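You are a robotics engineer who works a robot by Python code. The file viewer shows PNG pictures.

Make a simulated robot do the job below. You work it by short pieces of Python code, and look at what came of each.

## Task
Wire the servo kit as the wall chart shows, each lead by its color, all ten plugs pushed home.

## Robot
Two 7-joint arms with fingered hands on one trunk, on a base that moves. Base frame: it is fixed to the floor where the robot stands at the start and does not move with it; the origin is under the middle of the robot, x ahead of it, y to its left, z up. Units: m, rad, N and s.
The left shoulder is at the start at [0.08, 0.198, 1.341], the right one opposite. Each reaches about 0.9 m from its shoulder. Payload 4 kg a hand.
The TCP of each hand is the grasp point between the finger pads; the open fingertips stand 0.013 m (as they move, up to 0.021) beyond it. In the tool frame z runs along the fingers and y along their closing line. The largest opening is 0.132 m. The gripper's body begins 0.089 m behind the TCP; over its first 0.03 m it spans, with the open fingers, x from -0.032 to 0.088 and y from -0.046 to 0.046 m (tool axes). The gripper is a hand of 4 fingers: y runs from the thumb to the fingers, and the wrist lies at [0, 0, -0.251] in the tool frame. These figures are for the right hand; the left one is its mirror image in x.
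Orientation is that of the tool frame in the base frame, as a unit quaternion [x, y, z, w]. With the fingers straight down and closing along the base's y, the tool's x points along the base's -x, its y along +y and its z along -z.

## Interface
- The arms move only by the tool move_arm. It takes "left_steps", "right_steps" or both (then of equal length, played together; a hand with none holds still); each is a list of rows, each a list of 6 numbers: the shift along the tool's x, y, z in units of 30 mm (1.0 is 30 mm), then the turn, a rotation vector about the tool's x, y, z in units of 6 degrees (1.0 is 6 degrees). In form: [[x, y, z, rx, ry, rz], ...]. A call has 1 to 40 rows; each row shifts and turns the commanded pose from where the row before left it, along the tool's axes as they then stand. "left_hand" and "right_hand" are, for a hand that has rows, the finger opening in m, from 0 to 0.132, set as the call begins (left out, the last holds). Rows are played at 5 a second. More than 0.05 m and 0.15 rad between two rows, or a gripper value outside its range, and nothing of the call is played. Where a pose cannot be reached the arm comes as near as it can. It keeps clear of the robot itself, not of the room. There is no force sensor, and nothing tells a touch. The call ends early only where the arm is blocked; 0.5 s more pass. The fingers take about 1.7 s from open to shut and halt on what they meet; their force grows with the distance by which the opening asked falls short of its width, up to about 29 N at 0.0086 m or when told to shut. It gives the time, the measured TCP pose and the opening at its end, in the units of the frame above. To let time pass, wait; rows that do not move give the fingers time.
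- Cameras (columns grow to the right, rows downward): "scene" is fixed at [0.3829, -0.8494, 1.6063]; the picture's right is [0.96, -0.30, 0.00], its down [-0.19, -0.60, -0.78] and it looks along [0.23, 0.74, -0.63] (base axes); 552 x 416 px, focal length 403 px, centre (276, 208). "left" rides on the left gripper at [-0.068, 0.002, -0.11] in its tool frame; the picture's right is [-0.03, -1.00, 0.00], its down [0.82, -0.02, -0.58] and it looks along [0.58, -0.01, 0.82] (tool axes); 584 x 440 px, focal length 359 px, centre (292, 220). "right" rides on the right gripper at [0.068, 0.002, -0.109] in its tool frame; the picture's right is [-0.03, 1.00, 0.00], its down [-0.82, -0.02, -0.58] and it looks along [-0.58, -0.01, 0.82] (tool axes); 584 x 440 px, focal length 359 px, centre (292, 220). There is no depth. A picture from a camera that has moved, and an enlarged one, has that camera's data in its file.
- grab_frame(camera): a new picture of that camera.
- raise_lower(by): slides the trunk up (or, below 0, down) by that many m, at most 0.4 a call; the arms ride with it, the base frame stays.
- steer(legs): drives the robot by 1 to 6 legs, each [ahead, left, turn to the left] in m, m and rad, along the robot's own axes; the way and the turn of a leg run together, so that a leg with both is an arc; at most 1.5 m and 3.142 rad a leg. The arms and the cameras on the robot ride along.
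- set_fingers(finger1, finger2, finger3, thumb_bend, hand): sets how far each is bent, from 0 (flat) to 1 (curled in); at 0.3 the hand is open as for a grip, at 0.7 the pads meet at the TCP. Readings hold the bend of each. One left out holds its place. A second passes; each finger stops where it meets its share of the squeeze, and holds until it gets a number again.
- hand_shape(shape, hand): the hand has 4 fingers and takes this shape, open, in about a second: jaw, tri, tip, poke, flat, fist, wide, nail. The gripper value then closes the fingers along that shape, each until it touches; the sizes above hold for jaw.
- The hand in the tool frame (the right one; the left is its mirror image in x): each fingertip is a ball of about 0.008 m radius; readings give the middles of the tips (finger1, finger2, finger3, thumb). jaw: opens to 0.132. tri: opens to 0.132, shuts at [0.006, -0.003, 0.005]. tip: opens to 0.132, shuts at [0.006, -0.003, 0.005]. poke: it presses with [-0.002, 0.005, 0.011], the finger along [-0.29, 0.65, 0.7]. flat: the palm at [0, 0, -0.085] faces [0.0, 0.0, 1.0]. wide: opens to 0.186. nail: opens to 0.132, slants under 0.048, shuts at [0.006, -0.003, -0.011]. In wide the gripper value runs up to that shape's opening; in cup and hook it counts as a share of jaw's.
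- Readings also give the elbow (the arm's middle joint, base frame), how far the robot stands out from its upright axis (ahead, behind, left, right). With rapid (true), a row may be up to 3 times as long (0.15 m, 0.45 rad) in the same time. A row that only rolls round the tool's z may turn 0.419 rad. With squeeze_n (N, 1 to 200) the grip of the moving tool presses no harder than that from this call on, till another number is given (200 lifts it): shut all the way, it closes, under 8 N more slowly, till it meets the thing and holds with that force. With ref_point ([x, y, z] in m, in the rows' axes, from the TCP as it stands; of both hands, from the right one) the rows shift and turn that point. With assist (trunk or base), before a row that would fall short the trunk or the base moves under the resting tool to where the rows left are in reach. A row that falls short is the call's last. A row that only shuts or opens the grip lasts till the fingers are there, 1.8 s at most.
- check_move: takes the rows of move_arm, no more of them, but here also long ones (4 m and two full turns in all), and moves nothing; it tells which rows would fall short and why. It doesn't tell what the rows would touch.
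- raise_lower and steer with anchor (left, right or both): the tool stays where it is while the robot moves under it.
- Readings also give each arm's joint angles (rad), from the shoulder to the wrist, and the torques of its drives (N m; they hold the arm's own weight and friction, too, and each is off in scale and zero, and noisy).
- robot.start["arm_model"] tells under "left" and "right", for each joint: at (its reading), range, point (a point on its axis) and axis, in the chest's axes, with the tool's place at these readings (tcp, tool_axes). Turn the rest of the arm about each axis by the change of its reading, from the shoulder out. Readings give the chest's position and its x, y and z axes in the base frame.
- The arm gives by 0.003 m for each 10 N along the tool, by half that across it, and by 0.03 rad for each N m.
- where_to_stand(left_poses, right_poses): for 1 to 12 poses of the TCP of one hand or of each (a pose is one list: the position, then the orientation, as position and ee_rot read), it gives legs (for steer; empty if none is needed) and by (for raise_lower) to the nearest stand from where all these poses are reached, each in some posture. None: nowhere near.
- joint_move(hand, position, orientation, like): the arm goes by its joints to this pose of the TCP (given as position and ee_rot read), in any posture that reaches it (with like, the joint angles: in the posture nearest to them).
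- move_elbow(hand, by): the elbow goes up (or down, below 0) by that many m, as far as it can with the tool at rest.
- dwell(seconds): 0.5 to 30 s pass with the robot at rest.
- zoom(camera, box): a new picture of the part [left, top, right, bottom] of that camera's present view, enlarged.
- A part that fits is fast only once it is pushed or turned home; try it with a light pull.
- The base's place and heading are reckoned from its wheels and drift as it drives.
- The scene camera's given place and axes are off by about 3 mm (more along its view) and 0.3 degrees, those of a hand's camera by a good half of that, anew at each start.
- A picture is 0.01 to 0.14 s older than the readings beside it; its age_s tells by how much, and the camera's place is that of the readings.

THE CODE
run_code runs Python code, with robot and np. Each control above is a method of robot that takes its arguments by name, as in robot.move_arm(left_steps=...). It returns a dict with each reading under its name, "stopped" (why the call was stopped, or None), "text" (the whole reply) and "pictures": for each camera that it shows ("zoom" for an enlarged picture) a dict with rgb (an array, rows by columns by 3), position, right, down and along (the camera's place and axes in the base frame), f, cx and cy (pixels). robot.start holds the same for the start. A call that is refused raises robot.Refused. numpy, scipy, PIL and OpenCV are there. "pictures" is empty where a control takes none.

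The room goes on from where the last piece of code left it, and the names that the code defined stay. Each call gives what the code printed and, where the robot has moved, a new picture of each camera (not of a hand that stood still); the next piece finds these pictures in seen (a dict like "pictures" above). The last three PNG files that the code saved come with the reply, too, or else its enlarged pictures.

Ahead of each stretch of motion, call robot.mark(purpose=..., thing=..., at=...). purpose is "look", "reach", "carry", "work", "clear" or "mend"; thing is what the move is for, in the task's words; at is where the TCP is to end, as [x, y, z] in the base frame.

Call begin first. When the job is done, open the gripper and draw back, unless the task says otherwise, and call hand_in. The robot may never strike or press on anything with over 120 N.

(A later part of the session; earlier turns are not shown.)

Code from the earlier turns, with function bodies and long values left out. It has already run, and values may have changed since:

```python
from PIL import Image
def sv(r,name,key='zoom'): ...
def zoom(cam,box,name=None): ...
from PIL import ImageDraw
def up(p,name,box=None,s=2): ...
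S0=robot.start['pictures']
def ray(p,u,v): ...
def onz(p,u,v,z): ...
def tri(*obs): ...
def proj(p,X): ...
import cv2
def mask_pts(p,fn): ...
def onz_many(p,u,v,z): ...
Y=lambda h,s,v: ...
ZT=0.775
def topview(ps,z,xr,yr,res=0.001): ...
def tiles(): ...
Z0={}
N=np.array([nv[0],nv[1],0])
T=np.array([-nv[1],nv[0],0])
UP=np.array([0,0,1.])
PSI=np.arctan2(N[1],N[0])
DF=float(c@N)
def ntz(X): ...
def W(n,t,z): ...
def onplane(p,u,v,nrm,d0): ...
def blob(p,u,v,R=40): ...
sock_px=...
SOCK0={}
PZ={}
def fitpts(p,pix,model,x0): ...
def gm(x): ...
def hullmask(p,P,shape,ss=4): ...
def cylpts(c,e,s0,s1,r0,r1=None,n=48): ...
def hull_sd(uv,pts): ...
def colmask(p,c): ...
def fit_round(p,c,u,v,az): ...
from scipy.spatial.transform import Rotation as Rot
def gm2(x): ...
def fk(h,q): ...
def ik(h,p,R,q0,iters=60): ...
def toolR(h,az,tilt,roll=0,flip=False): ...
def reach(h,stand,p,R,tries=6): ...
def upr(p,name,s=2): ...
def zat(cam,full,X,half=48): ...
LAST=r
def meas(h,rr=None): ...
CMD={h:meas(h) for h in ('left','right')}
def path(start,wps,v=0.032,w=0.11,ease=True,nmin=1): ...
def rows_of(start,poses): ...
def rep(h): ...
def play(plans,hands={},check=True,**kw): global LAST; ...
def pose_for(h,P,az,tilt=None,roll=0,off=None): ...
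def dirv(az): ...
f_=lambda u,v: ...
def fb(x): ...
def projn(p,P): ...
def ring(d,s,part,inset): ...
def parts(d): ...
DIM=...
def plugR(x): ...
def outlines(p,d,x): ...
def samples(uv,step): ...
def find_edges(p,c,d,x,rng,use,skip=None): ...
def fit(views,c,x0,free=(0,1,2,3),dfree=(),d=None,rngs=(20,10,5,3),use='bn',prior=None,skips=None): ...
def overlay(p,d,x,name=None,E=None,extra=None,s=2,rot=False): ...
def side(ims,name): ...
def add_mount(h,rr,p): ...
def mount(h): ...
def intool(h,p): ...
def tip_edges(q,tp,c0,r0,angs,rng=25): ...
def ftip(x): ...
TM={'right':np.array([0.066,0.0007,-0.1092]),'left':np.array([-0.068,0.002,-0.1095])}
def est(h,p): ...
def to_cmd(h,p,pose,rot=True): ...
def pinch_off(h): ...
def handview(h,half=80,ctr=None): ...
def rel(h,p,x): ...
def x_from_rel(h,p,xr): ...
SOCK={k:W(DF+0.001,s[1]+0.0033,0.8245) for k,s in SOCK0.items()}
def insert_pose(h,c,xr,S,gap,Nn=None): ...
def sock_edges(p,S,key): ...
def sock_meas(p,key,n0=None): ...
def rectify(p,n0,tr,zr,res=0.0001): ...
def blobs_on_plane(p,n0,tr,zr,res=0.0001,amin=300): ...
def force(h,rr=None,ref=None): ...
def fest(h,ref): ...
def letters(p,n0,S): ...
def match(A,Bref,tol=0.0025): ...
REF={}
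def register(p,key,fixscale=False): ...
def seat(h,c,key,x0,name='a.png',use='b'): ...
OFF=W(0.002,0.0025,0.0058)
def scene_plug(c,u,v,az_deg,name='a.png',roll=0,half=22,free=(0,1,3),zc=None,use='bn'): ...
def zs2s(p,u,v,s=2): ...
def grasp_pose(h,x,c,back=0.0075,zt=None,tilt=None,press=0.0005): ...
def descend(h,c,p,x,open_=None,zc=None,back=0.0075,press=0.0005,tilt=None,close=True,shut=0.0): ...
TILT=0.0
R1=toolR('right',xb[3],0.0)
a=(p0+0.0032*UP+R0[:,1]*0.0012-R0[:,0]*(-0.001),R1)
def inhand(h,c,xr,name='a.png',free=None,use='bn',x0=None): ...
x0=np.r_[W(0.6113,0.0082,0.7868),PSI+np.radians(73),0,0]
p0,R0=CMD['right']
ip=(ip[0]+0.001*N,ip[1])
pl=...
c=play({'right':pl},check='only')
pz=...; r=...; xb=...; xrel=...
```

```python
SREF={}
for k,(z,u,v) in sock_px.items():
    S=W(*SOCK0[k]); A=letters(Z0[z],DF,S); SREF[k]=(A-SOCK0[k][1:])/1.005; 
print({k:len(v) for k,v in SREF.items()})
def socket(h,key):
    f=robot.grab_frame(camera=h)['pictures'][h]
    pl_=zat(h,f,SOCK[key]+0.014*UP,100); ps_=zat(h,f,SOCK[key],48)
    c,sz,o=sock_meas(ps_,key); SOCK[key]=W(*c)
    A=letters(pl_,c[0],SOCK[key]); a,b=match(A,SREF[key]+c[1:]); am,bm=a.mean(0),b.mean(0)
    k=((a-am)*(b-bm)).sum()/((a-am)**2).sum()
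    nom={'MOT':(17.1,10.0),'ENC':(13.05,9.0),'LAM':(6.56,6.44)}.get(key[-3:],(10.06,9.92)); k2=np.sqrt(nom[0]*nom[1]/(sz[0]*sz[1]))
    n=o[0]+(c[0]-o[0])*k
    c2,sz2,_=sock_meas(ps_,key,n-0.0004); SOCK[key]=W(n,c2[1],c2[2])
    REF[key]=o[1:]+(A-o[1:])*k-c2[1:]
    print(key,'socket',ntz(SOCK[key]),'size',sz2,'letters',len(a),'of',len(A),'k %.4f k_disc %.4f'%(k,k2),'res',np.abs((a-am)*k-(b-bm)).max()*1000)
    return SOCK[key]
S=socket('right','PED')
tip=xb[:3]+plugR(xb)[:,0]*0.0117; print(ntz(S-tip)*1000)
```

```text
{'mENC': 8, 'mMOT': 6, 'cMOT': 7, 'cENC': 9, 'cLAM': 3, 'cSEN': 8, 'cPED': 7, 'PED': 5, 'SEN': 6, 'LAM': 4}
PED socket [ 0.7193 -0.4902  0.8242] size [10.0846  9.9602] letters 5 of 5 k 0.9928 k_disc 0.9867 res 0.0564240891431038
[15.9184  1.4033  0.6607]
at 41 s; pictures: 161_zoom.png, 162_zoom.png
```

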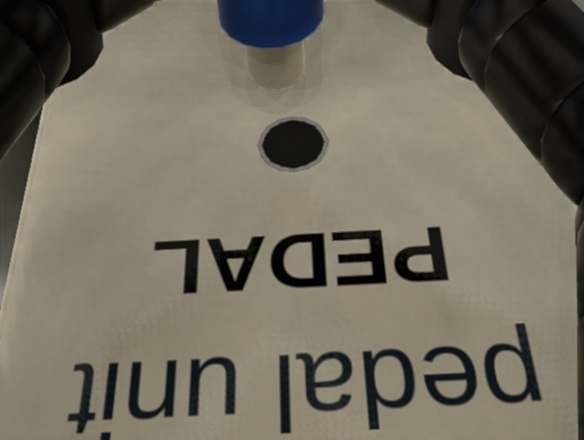

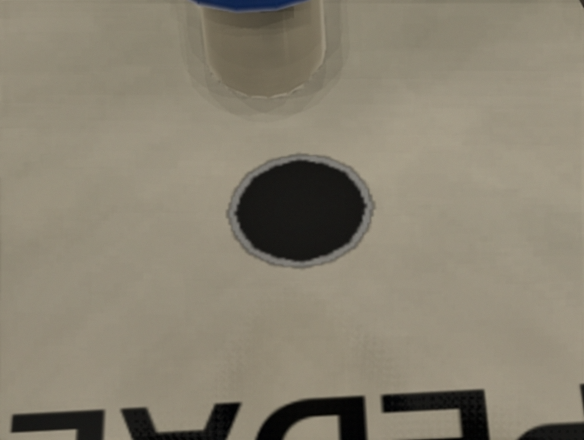

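```python
def enter(h,c,key,p,x,depth=0.007,pitch_goal=np.radians(-0.8),comp=0.0015,dz=0.0,roll_fix=True):
    S=SOCK[key]; Rp=plugR(x); tip=x[:3]+Rp[:,0]*DIM[c]['ln']; P,R=est(h,p)
    if 'R' in DIM[c]: 
        e=Rp[:,0]; goal=Rot.from_euler('ZY',[PSI,pitch_goal]).apply([1,0,0]); ax=np.cross(e,goal); dR=Rot.from_rotvec(ax/max(np.linalg.norm(ax),1e-9)*np.arcsin(np.linalg.norm(ax)))
    else:
        ro=np.pi*np.round(x[5]/np.pi); dR=Rot.from_euler('ZYX',[PSI,pitch_goal,ro])*Rot.from_matrix(Rp).inv()
    p0,R0=CMD[h]; dist=(S-tip)@N; lat=S-tip-N*dist+dz*UP
    def pose(f,s):
        Q=Rot.from_rotvec(dR.as_rotvec()*f).as_matrix(); return (p0+(tip+Q@(P-tip)-P)+lat*f+N*s,Q@R0)
    n=max(2,int(np.ceil(np.degrees(dR.magnitude())/2.0)),int(np.ceil(np.linalg.norm(lat)/0.002)))
    s1=max(dist-0.005,0); pl=[pose((i+1)/n,s1*(i+1)/n) for i in range(n)]
    end=dist+depth+comp; m=int(np.ceil((end-s1)/0.0035)); pl+=[pose(1,s1+(end-s1)*(i+1)/m) for i in range(m)]
    print('turn deg',np.degrees(ntz(dR.as_rotvec())),'lat mm',ntz(lat)*1000,'dist',dist)
    return pl
tq0=LAST['right_joint torques']
pl=enter('right','b','PED',pz,xb)
robot.mark(purpose='work',thing='blue plug into the pedal unit',at=[float(x) for x in pl[-1][0]])
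r=play({'right':pl})
def seat(h,c,key,xr,name='a.png',use='b',x0=None):
    f=robot.grab_frame(camera=h)['pictures'][h]
    pl_=zat(h,f,SOCK[key]+0.014*UP,100); S,nl,e=register(pl_,key)
    p,x,xr=inhand(h,c,xr,name=name,use=use,x0=x0)
    o=np.array(p['position']); ax=plugR(x)[:,0]; g0=(S-x[:3])@N; zt=S[2]-ax[2]*(g0+0.003); k=(zt-o[2])/(x[2]-o[2]); gap=(S-(o+(x[:3]-o)*k))@N*1000
    print(f'socket {ntz(S)} letters {nl} err {e:.2f}; socket-plug mm {ntz(S-x[:3])*1000}; GAP on axis {gap:.2f} mm; force',fest(h,tq0),'tips',np.array(LAST[h+'_fingertips'])[1:3,1:].ravel()*1000)
    seat.S=S; seat.gap=gap/1000
    return p,x,xr
pz,xb,xrel=seat('right','b','PED',xrel)
```

```text
turn deg [-0.0039  3.6792  0.2808] lat mm [0.     1.4035 0.6568] dist 0.015868562913345364
right ntz [ 0.6811 -0.4892  0.8321] err mm [-2.5226 -0.569  -0.6176] rot err deg [-0.2113 -0.11   -0.3105] open 0.0067 stopped None chest z 1.2627
plug ntz [ 0.7148 -0.4901  0.8239] yaw/pitch/roll [-1.2048 -0.3379 -0.2879] rms 0.21 in tool [-36.7795   0.7078   9.3564] [-0.9988  0.0439 -0.0239]
socket [ 0.7204 -0.4904  0.8243] letters 5 err 0.14; socket-plug mm [ 5.5979 -0.2961  0.372 ]; GAP on axis 5.87 mm; force [5.0827 0.3513 1.177 ] tips [ 13.    6.5 -13.    5.8]
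at 43 s; pictures: scene, right, a.png
```

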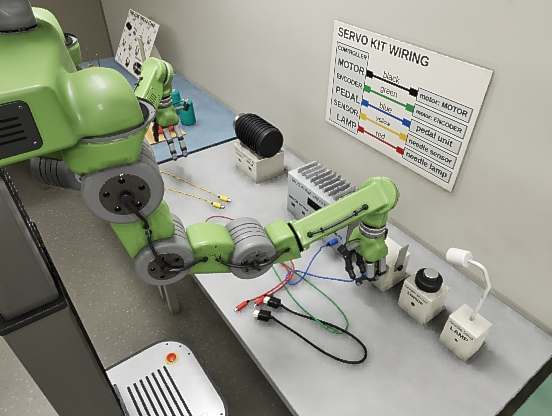

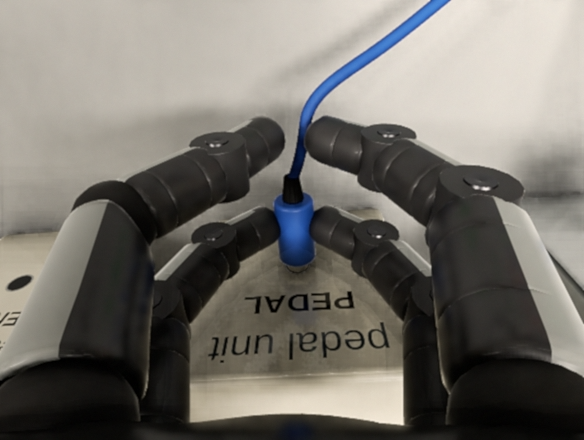

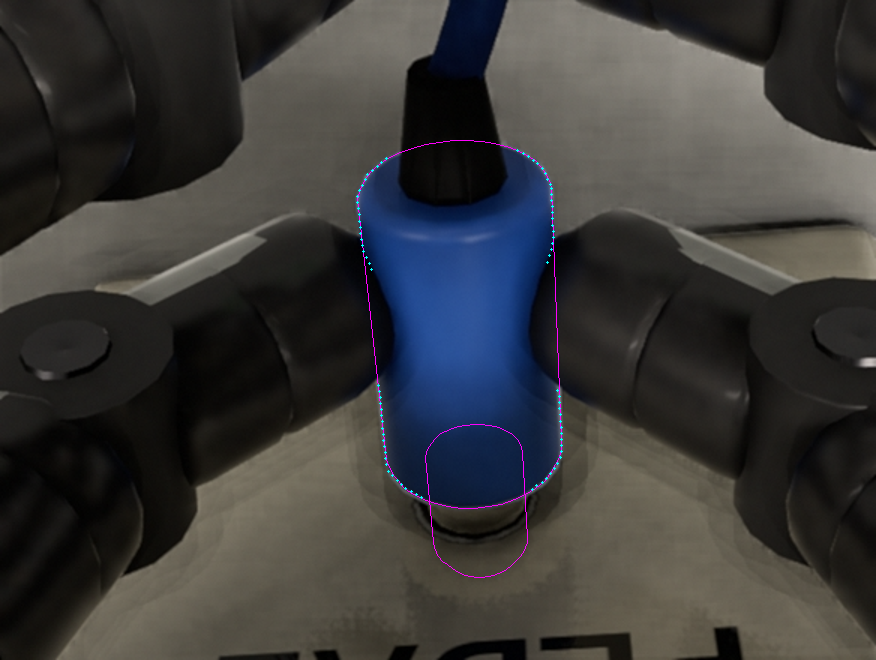

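```python
def axis_at_pinch(h,xr):
    e=xr[1][:,0]; px=pinch_off(h)[0]; s=(px-xr[0][0])/e[0]; return xr[0]+e*s,-s
def deepen(h,c,xr,x,tilt=np.radians(4),droop=0.0015,unload=0.002,back=0.007,open_=None):
    A,s=axis_at_pinch(h,xr); p0,R0=CMD[h]
    dz=A[2]+droop-0.0048; dn=(DIM[c]['L']-back)-s
    Pp=p0+R0@pinch_off(h); R1=toolR(h,PSI,tilt)
    tg=(Pp-dz*UP-(dn+unload)*N+R0[:,1]*A[1]-R1@pinch_off(h),R1)
    a=(p0-unload*N,R0)
    w=2*DIM[c]['R'] if 'R' in DIM[c] else DIM[c]['w']
    return play({h:[a]+path(a,[tg],v=0.004,w=0.035,ease=False,nmin=2)},{h:open_ or w+0.007})
r=deepen('right','b',xrel,xb)
pz,xb,xrel=seat('right','b','PED',None,x0=xb); print(axis_at_pinch('right',xrel))
```

```text
right ntz [ 0.6767 -0.4911  0.8255] err mm [-1.9938 -1.2653  0.9376] rot err deg [ 0.1579 -0.0873 -0.14  ] open 0.0223 stopped None chest z 1.2625
plug ntz [ 0.7154 -0.4896  0.823 ] yaw/pitch/roll [-1.948  -3.2439 -0.2879] rms 0.26 in tool [-39.5294  -0.5615   4.8379] [-0.9994 -0.0305  0.0168]
socket [ 0.7213 -0.49    0.8234] letters 5 err 0.04; socket-plug mm [ 5.8718 -0.4197  0.4034]; GAP on axis 5.77 mm; force [-0.0384  0.3489 -0.3628] tips [ 15.6   3.5 -15.7   4. ]
(array([-0.018 ,  0.0001,  0.0045]), np.float64(0.02154243144925725))
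at 44 s; pictures: scene, right, a.png
```

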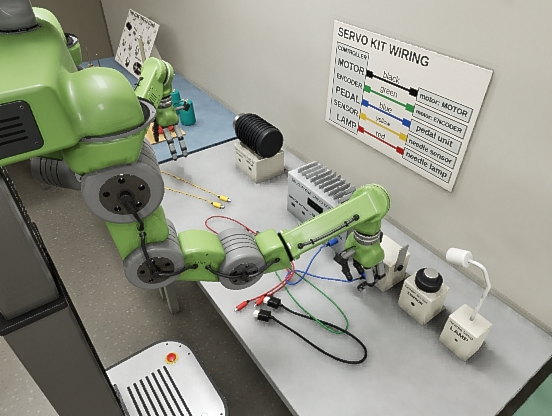

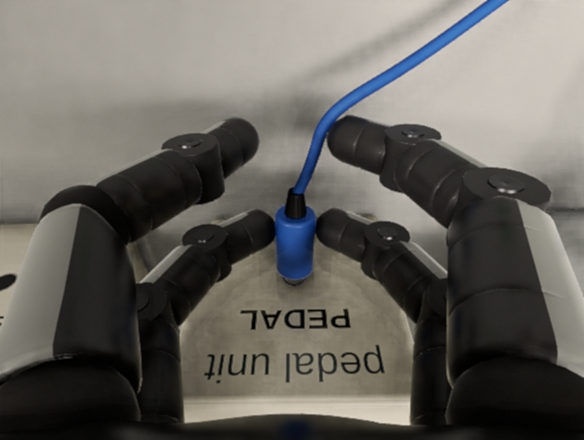

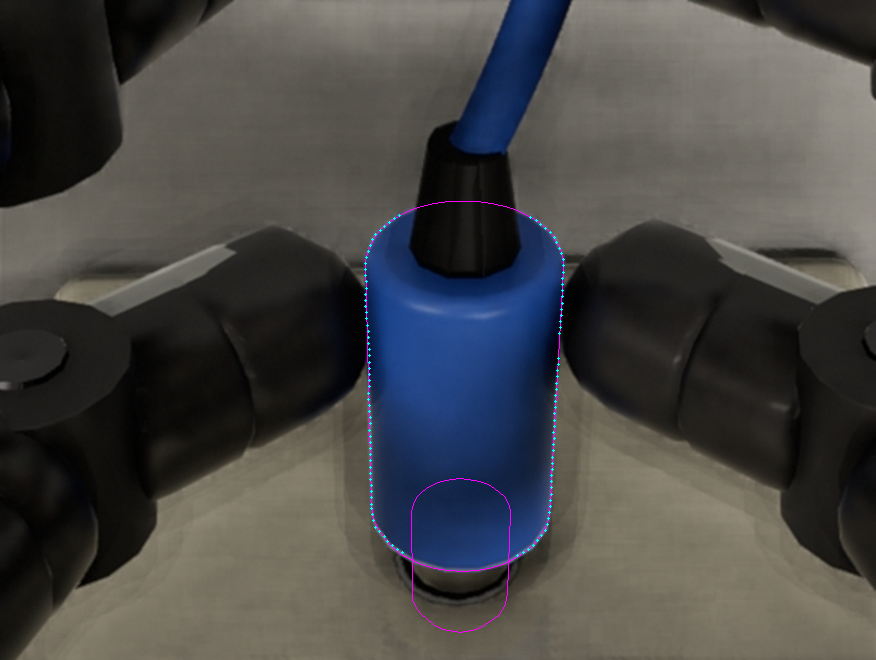

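```python
def push(h,gap,x,extra=0.0062,hold=4):
    p0,R0=CMD[h]; lift=float(np.clip(-x[4]-np.radians(1),0,0.09))*0.026; side_=float(np.clip((x[3]-PSI),-.08,.08))*0.026
    tot=gap+extra; m=int(np.ceil(tot/0.0025))
    pl=[(p0,R0)]*hold+[(p0+N*tot*(i+1)/m+(lift*UP+side_*T)*min(1,(i+1)/2),R0) for i in range(m)]
    return play({h:pl},{h:0.0})
tq0=LAST['right_joint torques']
r=push('right',seat.gap,xb)
pz,xb,xrel=seat('right','b','PED',xrel); print(axis_at_pinch('right',xrel))
```

```text
right ntz [ 0.6836 -0.4916  0.8248] err mm [-7.0656 -0.8753 -0.7807] rot err deg [-0.0135  0.2883 -0.146 ] open 0.0 stopped None chest z 1.2621
plug ntz [ 0.722  -0.4901  0.8247] yaw/pitch/roll [ 0.3175 -1.5607 -0.3457] rms 0.37 in tool [-38.6375  -0.2642   3.7738] [-0.9992  0.0084  0.0391]
socket [ 0.7219 -0.4901  0.8246] letters 5 err 0.04; socket-plug mm [-0.0688 -0.0467 -0.0767]; GAP on axis -0.23 mm; force [14.5196 -1.7997  1.8218] tips [ 11.6   3.8 -13.    3.7]
(array([-0.018 , -0.0004,  0.003 ]), np.float64(0.020654018861214332))
at 48 s; pictures: scene, right, a.png
```

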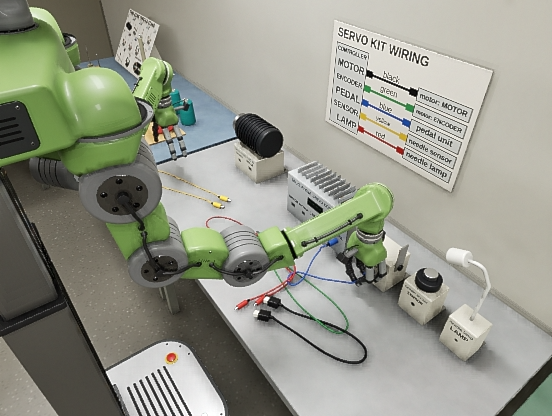

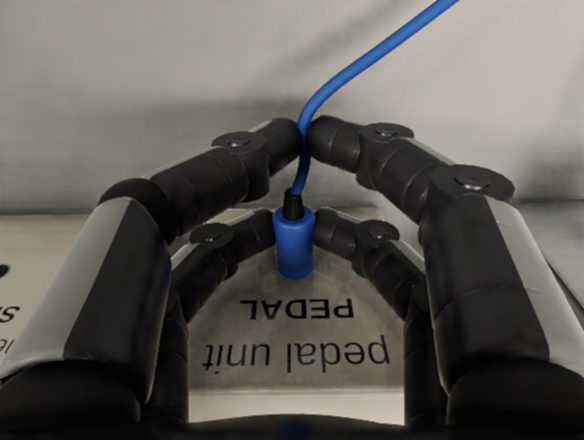

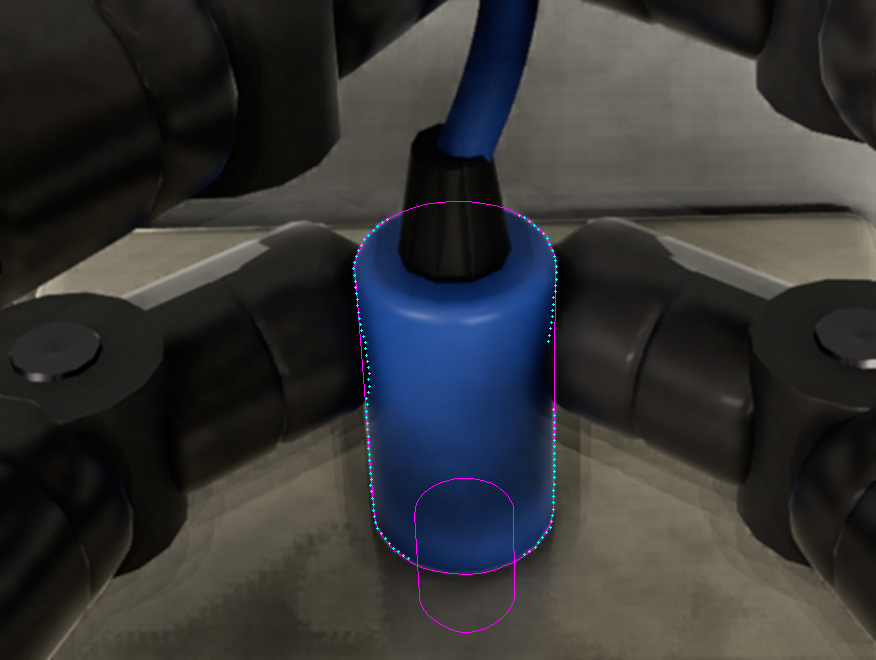

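```python
def pull(h,d=0.0085):
    p0,R0=CMD[h]; return play({h:[(p0-N*d*f,R0) for f in (.4,.75,1)]})
robot.mark(purpose='work',thing='light pull on the blue plug in the pedal unit',at=[float(x) for x in CMD['right'][0]-0.0085*N])
r=pull('right')
pz,xb,xrel=seat('right','b','PED',xrel)
pp=zoom('scene',[195,200,385,370]); up(pp,'b.png')
```

```text
right ntz [ 0.683  -0.4907  0.8253] err mm [ 0.8952  0.0408 -0.2807] rot err deg [0.0551 0.0452 0.0828] open 0.0 stopped None chest z 1.2618
plug ntz [ 0.7207 -0.4909  0.8245] yaw/pitch/roll [ 0.1148 -1.4607 -0.3819] rms 0.37 in tool [-39.6711  -0.4301   4.2307] [-0.9989  0.0032  0.0469]
socket [ 0.7206 -0.491   0.8244] letters 5 err 0.08; socket-plug mm [-0.1145 -0.0887 -0.1478]; GAP on axis -0.35 mm; force [-3.7089 -0.5238  2.3858] tips [ 11.6   3.8 -13.5   5.5]
at 49 s; pictures: scene, a.png, b.png
```

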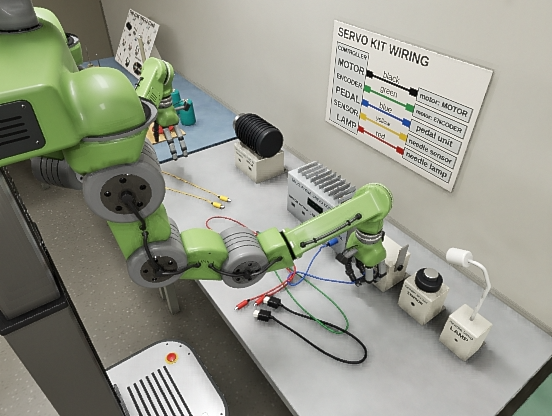

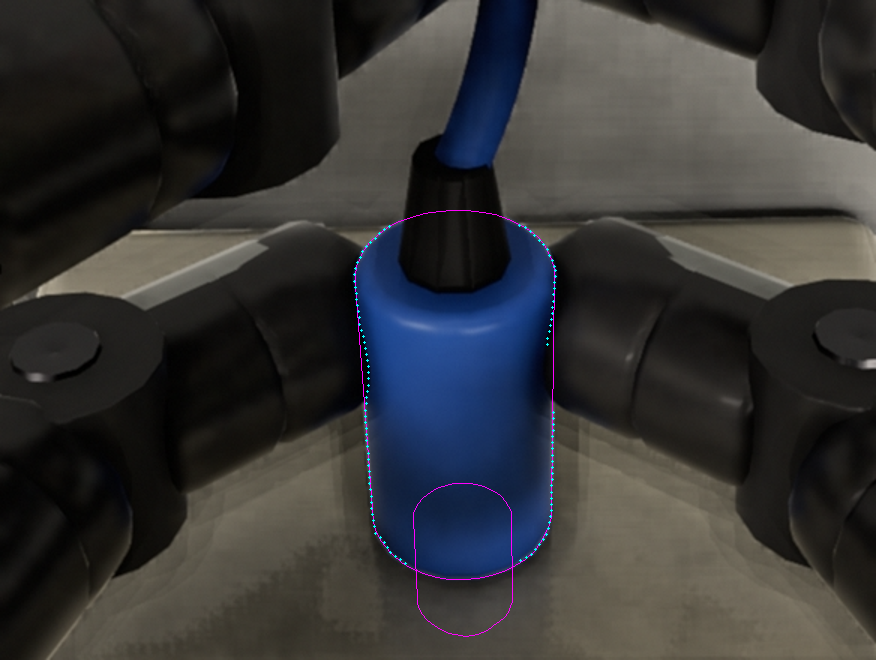

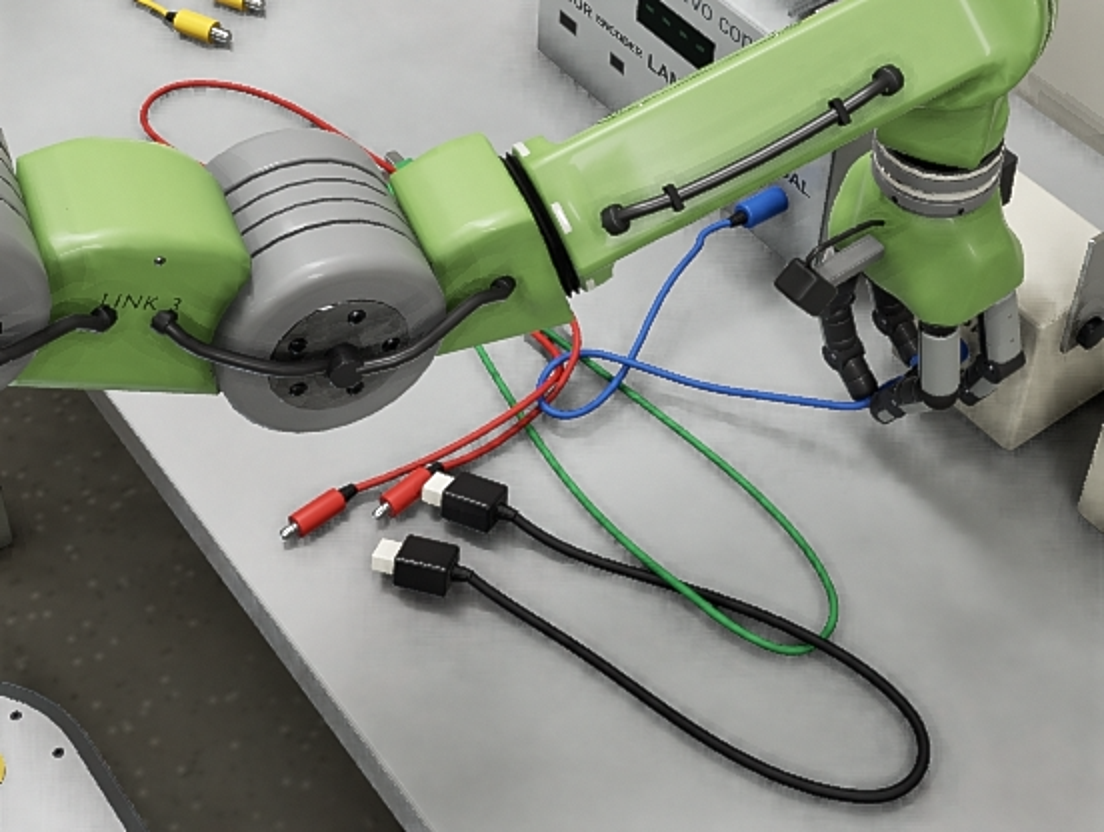

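```python
def fitdims(z,c,x0,**k):
    x,d=fit([z],c,x0,free=(0,1,3),dfree=('R','L','r','ln'),rngs=(10,5,3)); print(c,{a:round(float(b)/1.005*1000,2) for a,b in d.items()},fit.rms); return x,d
def X0(n,t,a,L,R): az=PSI+np.radians(a); return np.r_[W(n,t,ZT+R)+dirv(az)*L/2,az,0,0]
ims=[]
for z,c,x0 in [('r','r',X0(.4759,-.2869,-83.5,.027,.0063)),('r','r',X0(.4363,-.2914,-83.5,.027,.0063)),('yb','y',X0(.5763,.0444,-63.6,.024,.008)),('yb','y',X0(.5405,.0272,-63.9,.024,.008))]:
    x,d=fitdims(PZ[z],c,x0); ims.append(overlay(PZ[z],d,x,None,fit.E[0],s=1.5))
side([ims[0],ims[2]],'c.png')
for (a,b) in [((345,492),(287,532)),((432,470),(380,513))]:
    A=ntz(onz(pp,a[0]/2,a[1]/2,ZT+.006));B_=ntz(onz(pp,b[0]/2,b[1]/2,ZT+.006)); print((A+B_)/2,np.degrees(np.arctan2(*(B_-A)[1::-1])))
DIM['r']=dict(R=.0063,L=.028,r=.00265,ln=.0097)
xr1=scene_plug('r',*zs2s(pp,318,511),-165,name='a.png')
```

```text
r {'R': 6.31, 'L': 28.13, 'r': 2.66, 'ln': 8.5} 0.1009566439922196
r {'R': 6.33, 'L': 28.17, 'r': 2.69, 'ln': 8.5} 0.1327201461821268
y {'R': 7.8, 'L': 28.13, 'r': 4.34, 'ln': 7.42} 0.09020479036237816
y {'R': 7.78, 'L': 28.3, 'r': 4.36, 'ln': 7.26} 0.12400846214663375
[ 0.3962 -0.3595  0.781 ] -173.67161797041905
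[ 0.4411 -0.3755  0.781 ] -168.9293234515592
r [ 0.3822 -0.3616  0.7813] [-174.9936    0.        0.    ] 0.5038419102708076
at 49 s; pictures: c.png, a.png
```

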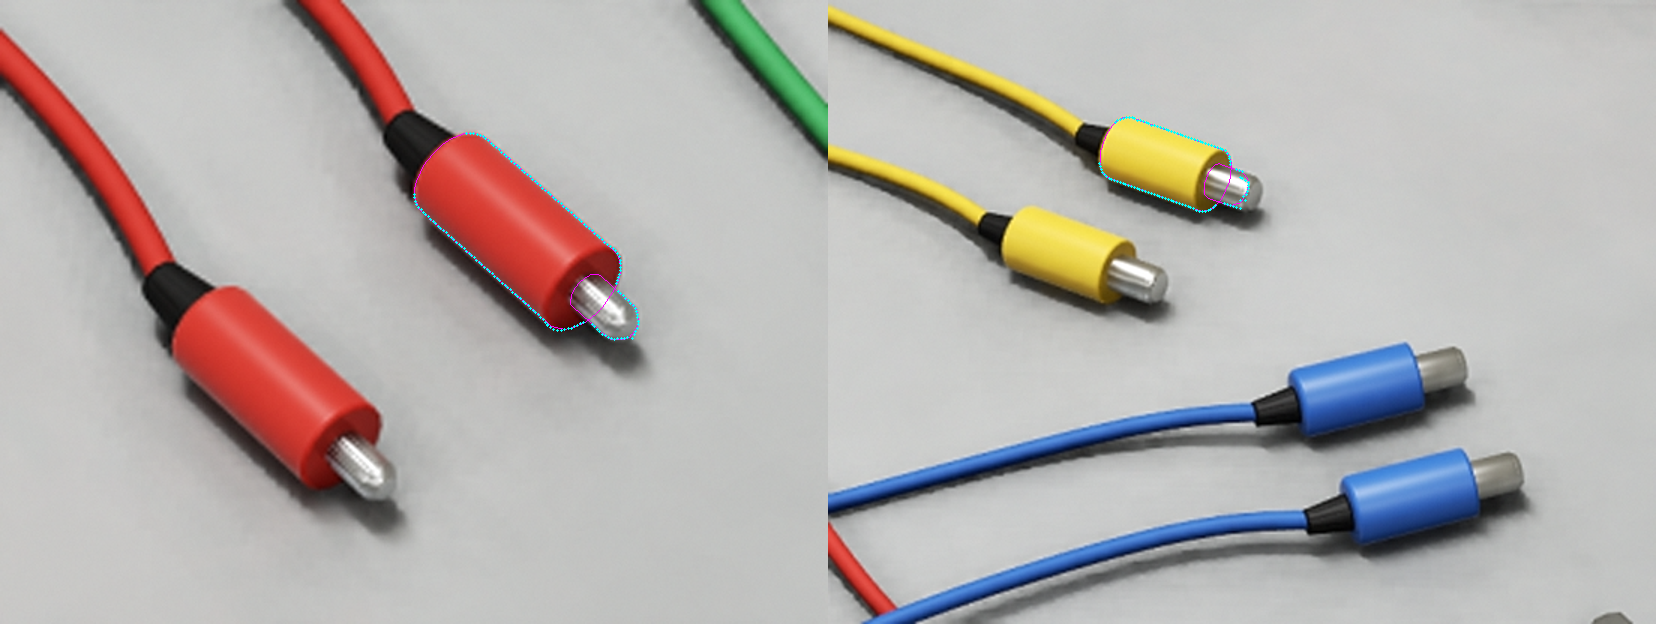

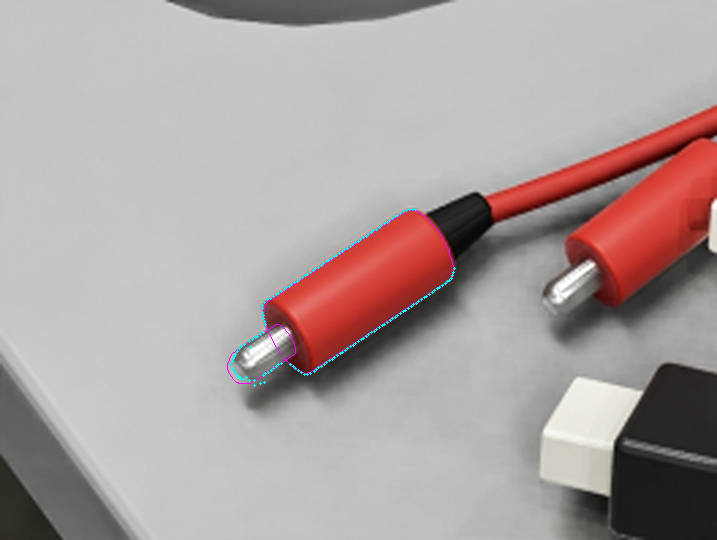

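```python
DIM['y']=dict(DIM['b']); DIM['r']=dict(R=.00636,L=.0283,r=.0027,ln=.0086,ch=.001,cl=.0015)
def tview(ps,z,nr,tr,res=0.0002,grid=0.02,marks=()):
    ns=np.arange(nr[1],nr[0],-res); ts=np.arange(tr[1],tr[0],-res); Ng,Tg=np.meshgrid(ns,ts,indexing='ij'); P=Ng[...,None]*N+Tg[...,None]*T+z*UP
    out=np.zeros(Ng.shape+(3,),'uint8')
    for p in ps:
        uv=projn(p,P);u,v=uv[...,0],uv[...,1]; img=np.asarray(p['rgb']).astype('uint8'); zz=(P-np.array(p['position']))@np.array(p['along'])
        ok=(u>1)&(v>1)&(u<img.shape[1]-2)&(v<img.shape[0]-2)&(zz>0)
        out[ok]=cv2.remap(img,(u-.5).astype('float32'),(v-.5).astype('float32'),cv2.INTER_CUBIC)[ok]
    im=Image.fromarray(out); dr=ImageDraw.Draw(im)
    for n in np.arange(np.ceil(nr[0]/grid)*grid,nr[1],grid):
        y=(nr[1]-n)/res; dr.line([0,y,12,y],fill=(255,0,255)); dr.text((14,y-5),f'{n:.2f}',fill=(255,0,255))
        for t in np.arange(np.ceil(tr[0]/grid)*grid,tr[1],grid):
            x=(tr[1]-t)/res; dr.line([x-2,y,x+2,y],fill=(0,200,255)); dr.line([x,y-2,x,y+2],fill=(0,200,255))
    for t in np.arange(np.ceil(tr[0]/grid)*grid,tr[1],grid):
        x=(tr[1]-t)/res; dr.line([x,0,x,12],fill=(255,0,255)); dr.text((x-12,14),f'{t:.2f}',fill=(255,0,255))
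    for (n,t,r_) in marks:
        x=(tr[1]-t)/res;y=(nr[1]-n)/res;r_=r_/res; dr.ellipse([x-r_,y-r_,x+r_,y+r_],outline=(255,128,0))
    return im
z1=zoom('scene',[228,280,292,328]); z2=zoom('scene',[262,255,326,303])
tview([pp,z2,z1],ZT+.006,(0.34,0.60),(-0.50,-0.26),res=0.00025).save('a.png'); up(z1,'b.png')
```

```text
at 49 s; pictures: a.png, b.png
```

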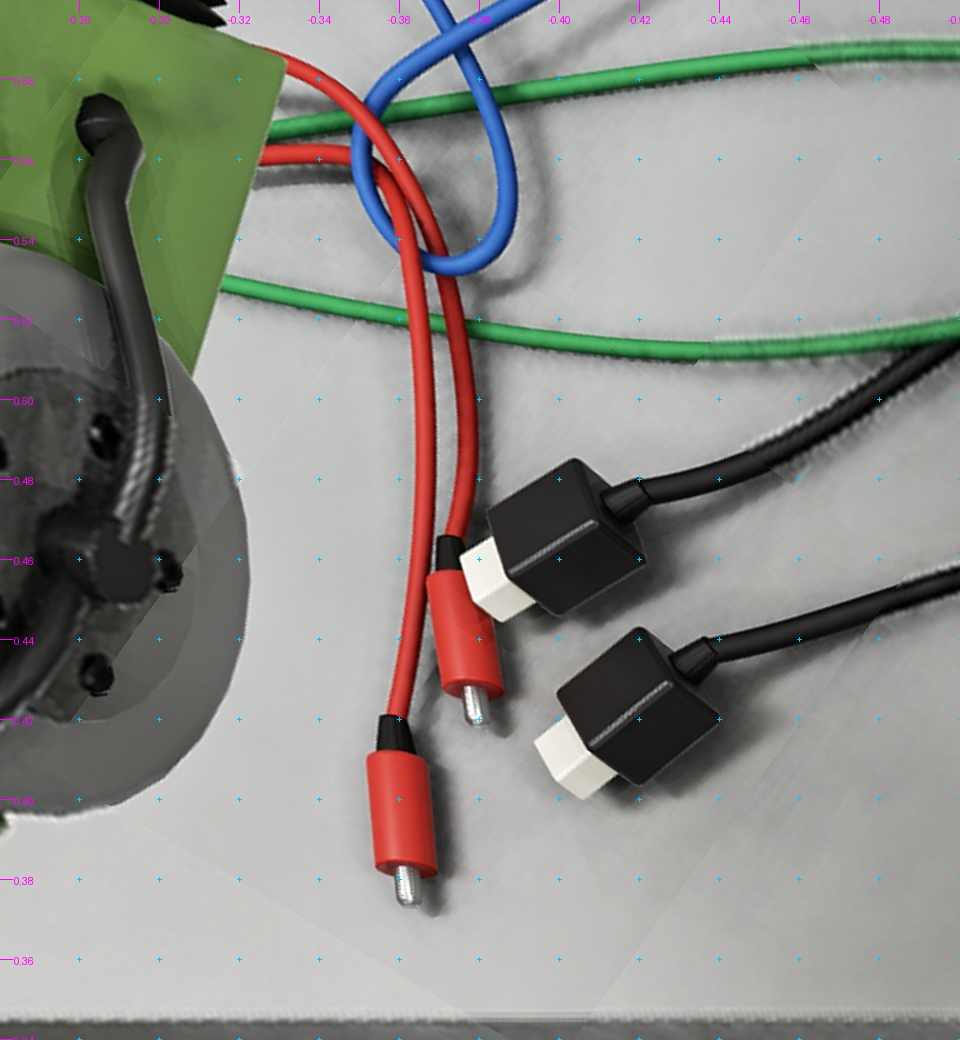

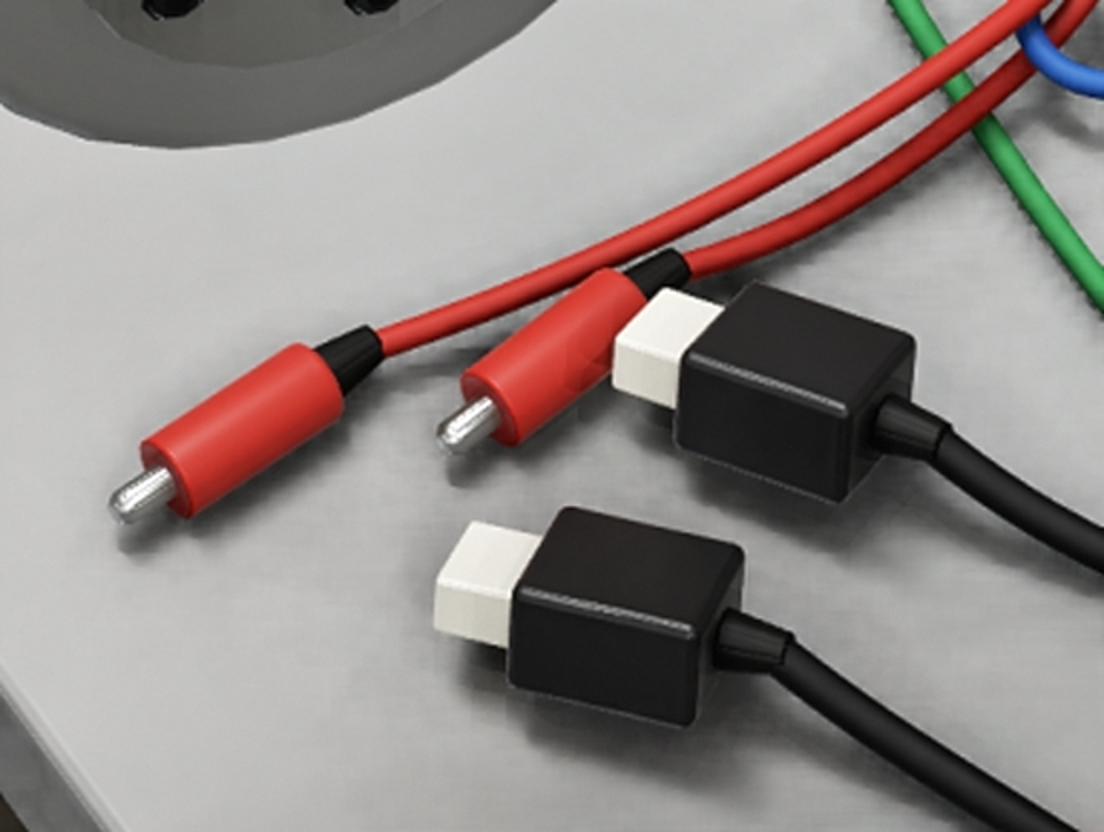

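```python
DIM['k']=dict(w=.022,h=.0165,L=.0275,wn=.016,hn=.008,ln=.012,f=.001,ch=.0005,cl=.004)
def kx(cx,cy,a,pit,rol): 
    R=Rot.from_euler('ZYX',[a,pit,rol]).as_matrix(); return np.r_[np.array([cx,cy,ZT+.0083])+R[:,0]*.0135,a,pit,rol]
ims=[]
for x0 in (kx(0.5335,-0.2668,2.5414,0.0387,0.3213),kx(0.5672,-0.2356,2.3779,0.0764,0.2755)):
    x,d=fit([PZ['k']],'k',x0,free=(0,1,3,4,5),dfree=('w','h','L','wn','hn','ln'),rngs=(6,4,3)); print(ntz(x[:3]),np.degrees([x[3]-PSI,x[4],x[5]]),{a:round(float(b)/1.005*1000,2) for a,b in d.items()},fit.rms)
    ims.append(overlay(PZ['k'],d,x,None,fit.E[0],s=1.7))
side(ims,'a.png')
# finger joints from the hand picture at opening 0.0277 (knuckle discs lie on the +x faces)
fr=intool('right',dict(S0['right'])); fr['position']=TM['right']
for nm,(u,v),xx in [('f1 DIP .028',(421,133),0.0275),('f1 PIP',(513,186),0.029),('f1 DIP .132',(545,135),0.0275),('f1 PIP .132',(575,195),0.029),('f1 DIP shut',(376,132),0.0275),('f1 PIP shut',(462,180),0.029)]:
    print(nm,onplane(fr,u,v,np.array([1.,0,0]),xx)*1000)
```

```text
[ 0.4139 -0.4099  0.7828] [128.0114   1.8456  19.1637] {'w': 24.51, 'h': 15.29, 'L': 27.57, 'wn': 15.69, 'hn': 8.65, 'ln': 12.09, 'f': 1.0, 'ch': 0.5, 'cl': 3.98} 0.1447764344911775
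[ 0.4576 -0.3894  0.7823] [118.4069   4.1955  17.1014] {'w': 23.87, 'h': 15.77, 'L': 27.6, 'wn': 15.73, 'hn': 8.67, 'ln': 12.12, 'f': 1.0, 'ch': 0.5, 'cl': 3.98} 0.18072851957187197
f1 DIP .028 [ 27.5     35.7136 -14.11  ]
f1 PIP [ 29.      44.2943 -46.6469]
f1 DIP .132 [ 27.5     67.8982 -17.5292]
f1 PIP .132 [ 29.      54.1445 -50.5342]
f1 DIP shut [ 27.5     23.5357 -12.6091]
f1 PIP shut [ 29.      35.2231 -43.7531]
at 49 s; pictures: a.png
```

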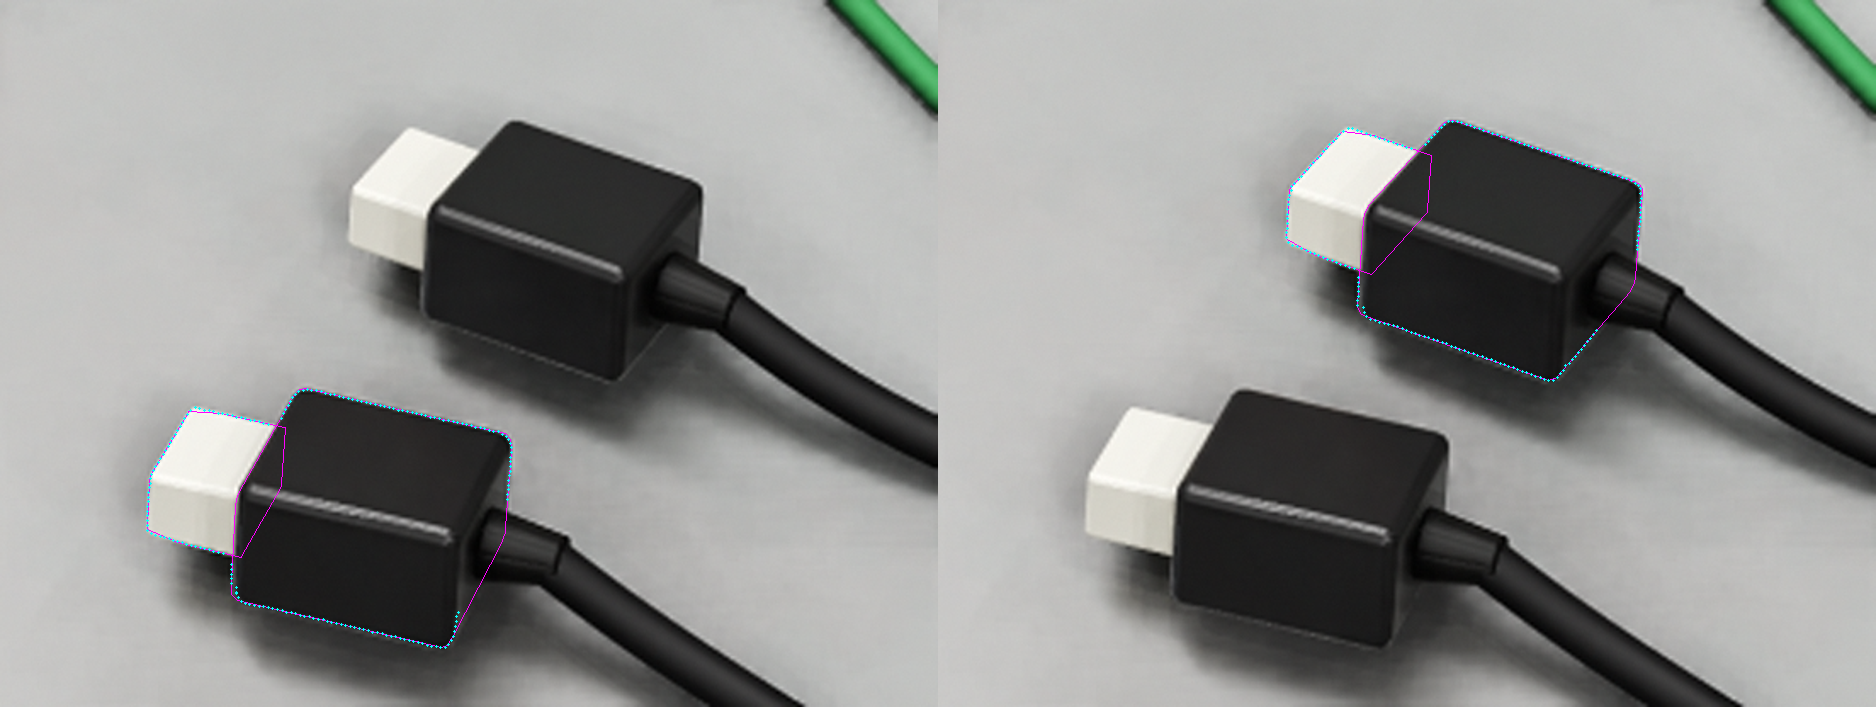

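```python
DIM['k']=dict(w=.022,h=.0168,L=.0279,wn=.0159,hn=.0088,ln=.012,f=.001,ch=.0005,cl=.004)
xk2,_=fit([PZ['k']],'k',kx(0.5335,-0.2668,2.5414,0.0387,0.3213),free=(0,1,3,4,5),rngs=(6,4,3)); print(ntz(xk2[:3]),np.degrees([xk2[3]-PSI,xk2[4],xk2[5]]),fit.rms); xk2[:3]+=OFF
CMD['left']=meas('left')
p0,R0=CMD['right']
rr_=[(p0+0.0015*N,R0),(p0+0.0015*N+0.002*UP,R0)]
parkR=(W(0.42,-0.80,0.95),toolR('right',PSI+np.radians(-15),0))
plR=rr_+path(rr_[-1],[(p0+0.035*UP-0.012*N,R0),(W(0.58,-0.62,0.91),toolR('right',PSI,0)),parkR],v=0.03)
g=grasp_pose('left',xk2,'k',zt=0.7835); preL=(g[0]+0.045*UP,g[1])
plL=[CMD['left']]*2+path(CMD['left'],[(W(0.53,0.0,0.92),toolR('left',PSI+np.radians(160),0)),(W(0.47,-0.33,0.88),preL[1]),preL],v=0.034)
c=play({'right':plR,'left':plL},check='only')
def simq(h,poses,q=None):
    q=np.array(LAST[h+'_joint angles']) if q is None else q; pc=np.array(LAST['chest position']);Rc=np.array(LAST['chest axes']).T; out=[]
    for p,R in poses:
        q,e=ik(h,Rc.T@(p-pc),Rc.T@R,q); out.append(np.r_[q,e*1000])
    return np.array(out)
print(simq('left',plL)[::4].round(2))
```

```text
[ 0.4139 -0.4098  0.7828] [126.4287   3.5555  16.4918] 0.4128410775429714
27 left hand would fall short: row 10, 11, 12, 13, 14, 15, 16, 17, 18, 19, 21, 22, 23, 24, 25, 26, 27 (row 10: the arm would meet the robot's body; short by 0.022 m and 0.035 rad; the last pose is in reach with the trunk moved by -0.25 m; with assist the robot looks for a place from which the rows are in reach)
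left fingertips at the last pose, as now bent (base frame): [[0.611, -0.229, 0.837], [0.581, -0.209, 0.837], [0.496, -0.33, 0.837], [0.525, -0.35, 0.837]]
right fingertips at the last pose, as now bent (base frame): [[0.631, -0.617, 0.945], [0.667, -0.614, 0.947], [0.668, -0.639, 0.946], [
[[  0.67  -0.33   1.36   1.02   1.86   2.84   2.77   0.09]
 [  0.52  -0.49   1.5    1.05   1.86   2.84   2.84   0.  ]
 [  0.21  -0.68   1.61   1.13   1.86   2.84   2.98   1.8 ]
 [ -0.09  -0.7    1.62   1.14   1.9    2.84   2.98  41.87]
 [ -0.45  -0.51   1.47   1.09   1.91   2.84   2.98  74.44]
 [ -0.76  -0.11   1.06   1.1    1.89   2.84   2.98  92.16]
 [ -0.93   0.45   0.19   1.42   1.86   2.84   2.98 122.99]]
at 49 s; pictures: scene
```

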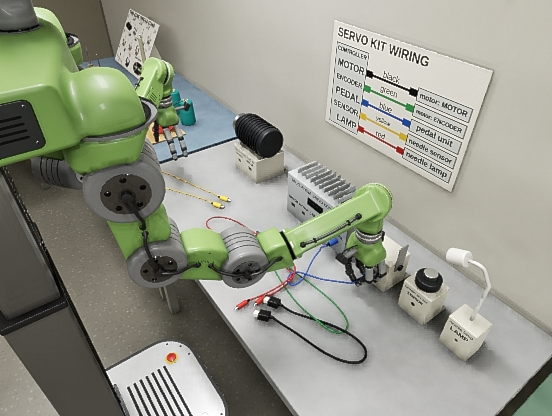

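```python
g=grasp_pose('right',xk2,'k',zt=0.7835); preR=(g[0]+0.045*UP,g[1])
plR=rr_+path(rr_[-1],[(p0+0.035*UP-0.012*N,R0),(W(0.56,-0.50,0.89),toolR('right',PSI+np.radians(50),0)),preR],v=0.03)
c=play({'right':plR},check='only'); print(c['text'])
print(simq('right',plR)[::3].round(2))
def simq(h,poses,q=None,dz=0,dn=0):
    q=np.array(LAST[h+'_joint angles']) if q is None else q; pc=np.array(LAST['chest position'])+dz*UP+dn*N;Rc=np.array(LAST['chest axes']).T; out=[]
    for p,R in poses:
        q,e=ik(h,Rc.T@(p-pc),Rc.T@R,q); out.append(np.r_[q,e*1000])
    return np.array(out)
for dz in (0.08,0.12,0.16): print(dz);print(simq('right',plR+[g],dz=dz)[[0,8,14,-2,-1]].round(2))
gr=grasp_pose('right',xr1,'r')
for nm,ps_ in [('k2',[preR,g]),('red',[gr])]:
    w=robot.where_to_stand(right_poses=[[float(x) for x in np.r_[a,Rot.from_matrix(b).as_quat()]] for a,b in ps_]); print(nm,w['text'])
```

```text
27 right hand would fall short: row 18, 21, 25, 26, 27 (row 18: the arm would meet the robot's body; short by 0.011 m and 0.105 rad; the last pose is in reach with the trunk moved by 0.05 m; with assist the robot looks for a place from which the rows are in reach)
right fingertips at the last pose, as now bent (base frame): [[0.562, -0.298, 0.835], [0.532, -0.278, 0.837], [0.547, -0.257, 0.836], [0.572, -0.286, 0.836]]
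right hand would fall short: row 18, 21, 25, 26, 27 (row 18: the arm would meet the robot's body; short by 0.011 m and 0.105 rad; the last pose is in reach with the trunk moved by 0.05 m; with assist the robot looks for a place from which the rows are in reach)
right fingertips at the last pose, as now bent (base frame): [[0.562, -0.298, 0.835], [0.532, -0.278, 0.837], [0.547, -0.257, 0.836], [0.572, -0.286, 0.836]]
[[ 0.25  0.12  0.8   0.95  2.34  2.26  0.52  0.02]
 [ 0.26  0.05  0.94  0.97  2.24  2.41  0.41  0.  ]
 [ 0.28 -0.09  1.12  0.95  2.18  2.5   0.08  0.  ]
 [ 0.32 -0.28  1.34  0.93  2.12  2.56 -0.3   0.  ]
 [ 0.35 -0.5   1.53  0.93  2.11  2.57 -0.66  0.  ]
 [ 0.37 -0.71  1.64  1.01  2.14  2.52 -0.99  0.04]
 [ 0.36 -0.89  1.64  1.18  2.16  2.5  -1.3   0.  ]
 [ 0.34 -1.05  1.63  1.3   2.23  2.41 -1.51  0.  ]
 [ 0.3  -1.13  1.57  1.41  2.27  2.34 -1.66  0.08]]
0.08
[[ 0.25  0.18  0.57  0.94  2.51  1.98  0.68  0.2 ]
 [ 0.3  -0.15  0.93  1.08  2.31  2.31  0.    0.  ]
 [ 0.36 -0.51  1.2   1.17  2.26  2.36 -0.76  0.  ]
 [ 0.27 -0.99  1.24  1.43  2.44  2.07 -1.59  0.09]
 [ 0.27 -0.9   1.11  1.37  2.52  1.92 -1.52  0.01]]
0.12
[[ 0.25  0.23  0.46  0.89  2.59  1.82  0.75  0.03]
 [ 0.3  -0.11  0.79  1.1   2.4   2.17  0.09  0.  ]
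 [ 0.36 -0.45  1.03  1.21  2.34  2.24 -0.68  0.  ]
 [ 0.27 -0.88  1.06  1.43  2.5   1.97 -1.54  0.09]
 [ 0.27 -0.79  0.94  1.35  2.57  1.82 -1.47  0.01]]
0.16
[[ 0.25  0.3   0.34  0.82  2.66  1.66  0.82  0.  ]
 [ 0.3  -0.06  0.67  1.08  2.48  2.03  0.17  0.  ]
 [ 0.36 -0.38  0.87  1.22  2.42  2.11 -0.6   0.  ]
 [ 0.27 -0.77  0.9   1.41  2.55  1.86 -1.49  0.09]
 [ 0.27 -0.68  0.79  1.32  2.62  1.71 -1.42  0.01]]
k2 legs: [[0.0, -0.075, 0.0]]
by: 0.0
red legs: []
by: 0.0
at 49 s; pictures: scene
```

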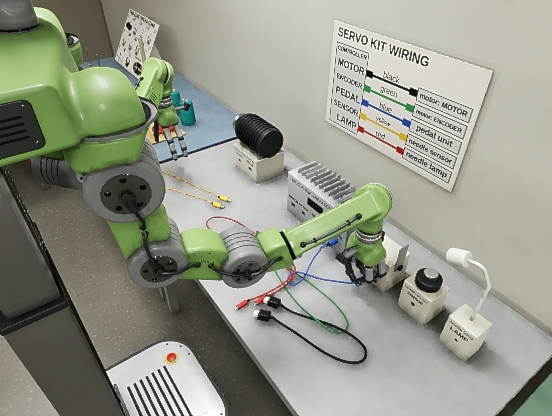

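```python
def P7(pose): return [float(x) for x in np.r_[pose[0],Rot.from_matrix(pose[1]).as_quat()]]
gL=grasp_pose('left',xk2,'k',zt=0.7835); preL=(gL[0]+0.045*UP,gL[1])
grL=grasp_pose('left',xr1,'r')
hi=(W(0.56,-0.50,1.42),toolR('left',PSI-np.radians(55),np.radians(80)))
for nm,ps_ in [('k2',[preL,gL]),('red',[grL]),('hi',[hi])]:
    print(nm,robot.where_to_stand(left_poses=[P7(a) for a in ps_])['text'])
def longcheck(plans):
    n=max(len(p) for p in plans.values()); a={h+'_steps':rows_of(CMD[h],list(p)+[p[-1]]*(n-len(p))) for h,p in plans.items()}
    t=robot.check_move(**a)['text']; print('\n'.join(l for l in t.split('\n') if 'fingertips' not in l))
wl=[(W(0.55,0.2,0.92),toolR('left',PSI+np.radians(100),0)),(W(0.58,0.1,0.92),toolR('left',PSI+np.radians(20),0)),(W(0.58,-0.05,0.92),toolR('left',PSI-np.radians(60),0)),(W(0.55,-0.2,0.9),toolR('left',PSI-np.radians(140),0)),(W(0.5,-0.35,0.88),toolR('left',PSI-np.radians(200),0)),preL,gL]
longcheck({'left':wl,'right':[(p0+0.05*UP,R0),parkR]})
print(simq('left',path(CMD['left'],wl))[::6].round(2))
```

```text
k2 legs: [[0.0, 0.0, -0.262]]
by: 0.0
red legs: [[0.0, -0.075, 0.0]]
by: 0.0
hi legs: []
by: 0.0
every row is in reach
[[ 0.66 -0.33  1.36  1.02  1.86  2.84  2.72  0.02]
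 [ 0.61 -0.35  1.45  0.94  1.93  2.77  2.44  0.05]
 [ 0.54 -0.39  1.55  0.85  2.    2.69  2.1   0.06]
 [ 0.45 -0.43  1.64  0.77  2.07  2.61  1.7   0.04]
 [ 0.34 -0.43  1.64  0.77  2.07  2.61  1.19  0.09]
 [ 0.21 -0.45  1.64  0.8   2.05  2.63  0.65  0.11]
 [ 0.03 -0.49  1.64  0.85  2.02  2.66  0.11  0.  ]
 [-0.18 -0.47  1.64  0.82  2.04  2.65 -0.37  0.  ]
 [-0.36 -0.43  1.64  0.75  2.11  2.56 -0.8   0.18]
 [-0.54 -0.37  1.63  0.65  2.2   2.45 -1.18  0.  ]
 [-0.72 -0.22  1.56  0.5   2.27  2.34 -1.52  0.  ]
 [-0.89 -0.02  1.43  0.37  2.34  2.23 -1.81  0.  ]
 [-1.07  0.19  1.22  0.28  2.43  2.1  -2.    0.  ]]
at 49 s; pictures: scene
```

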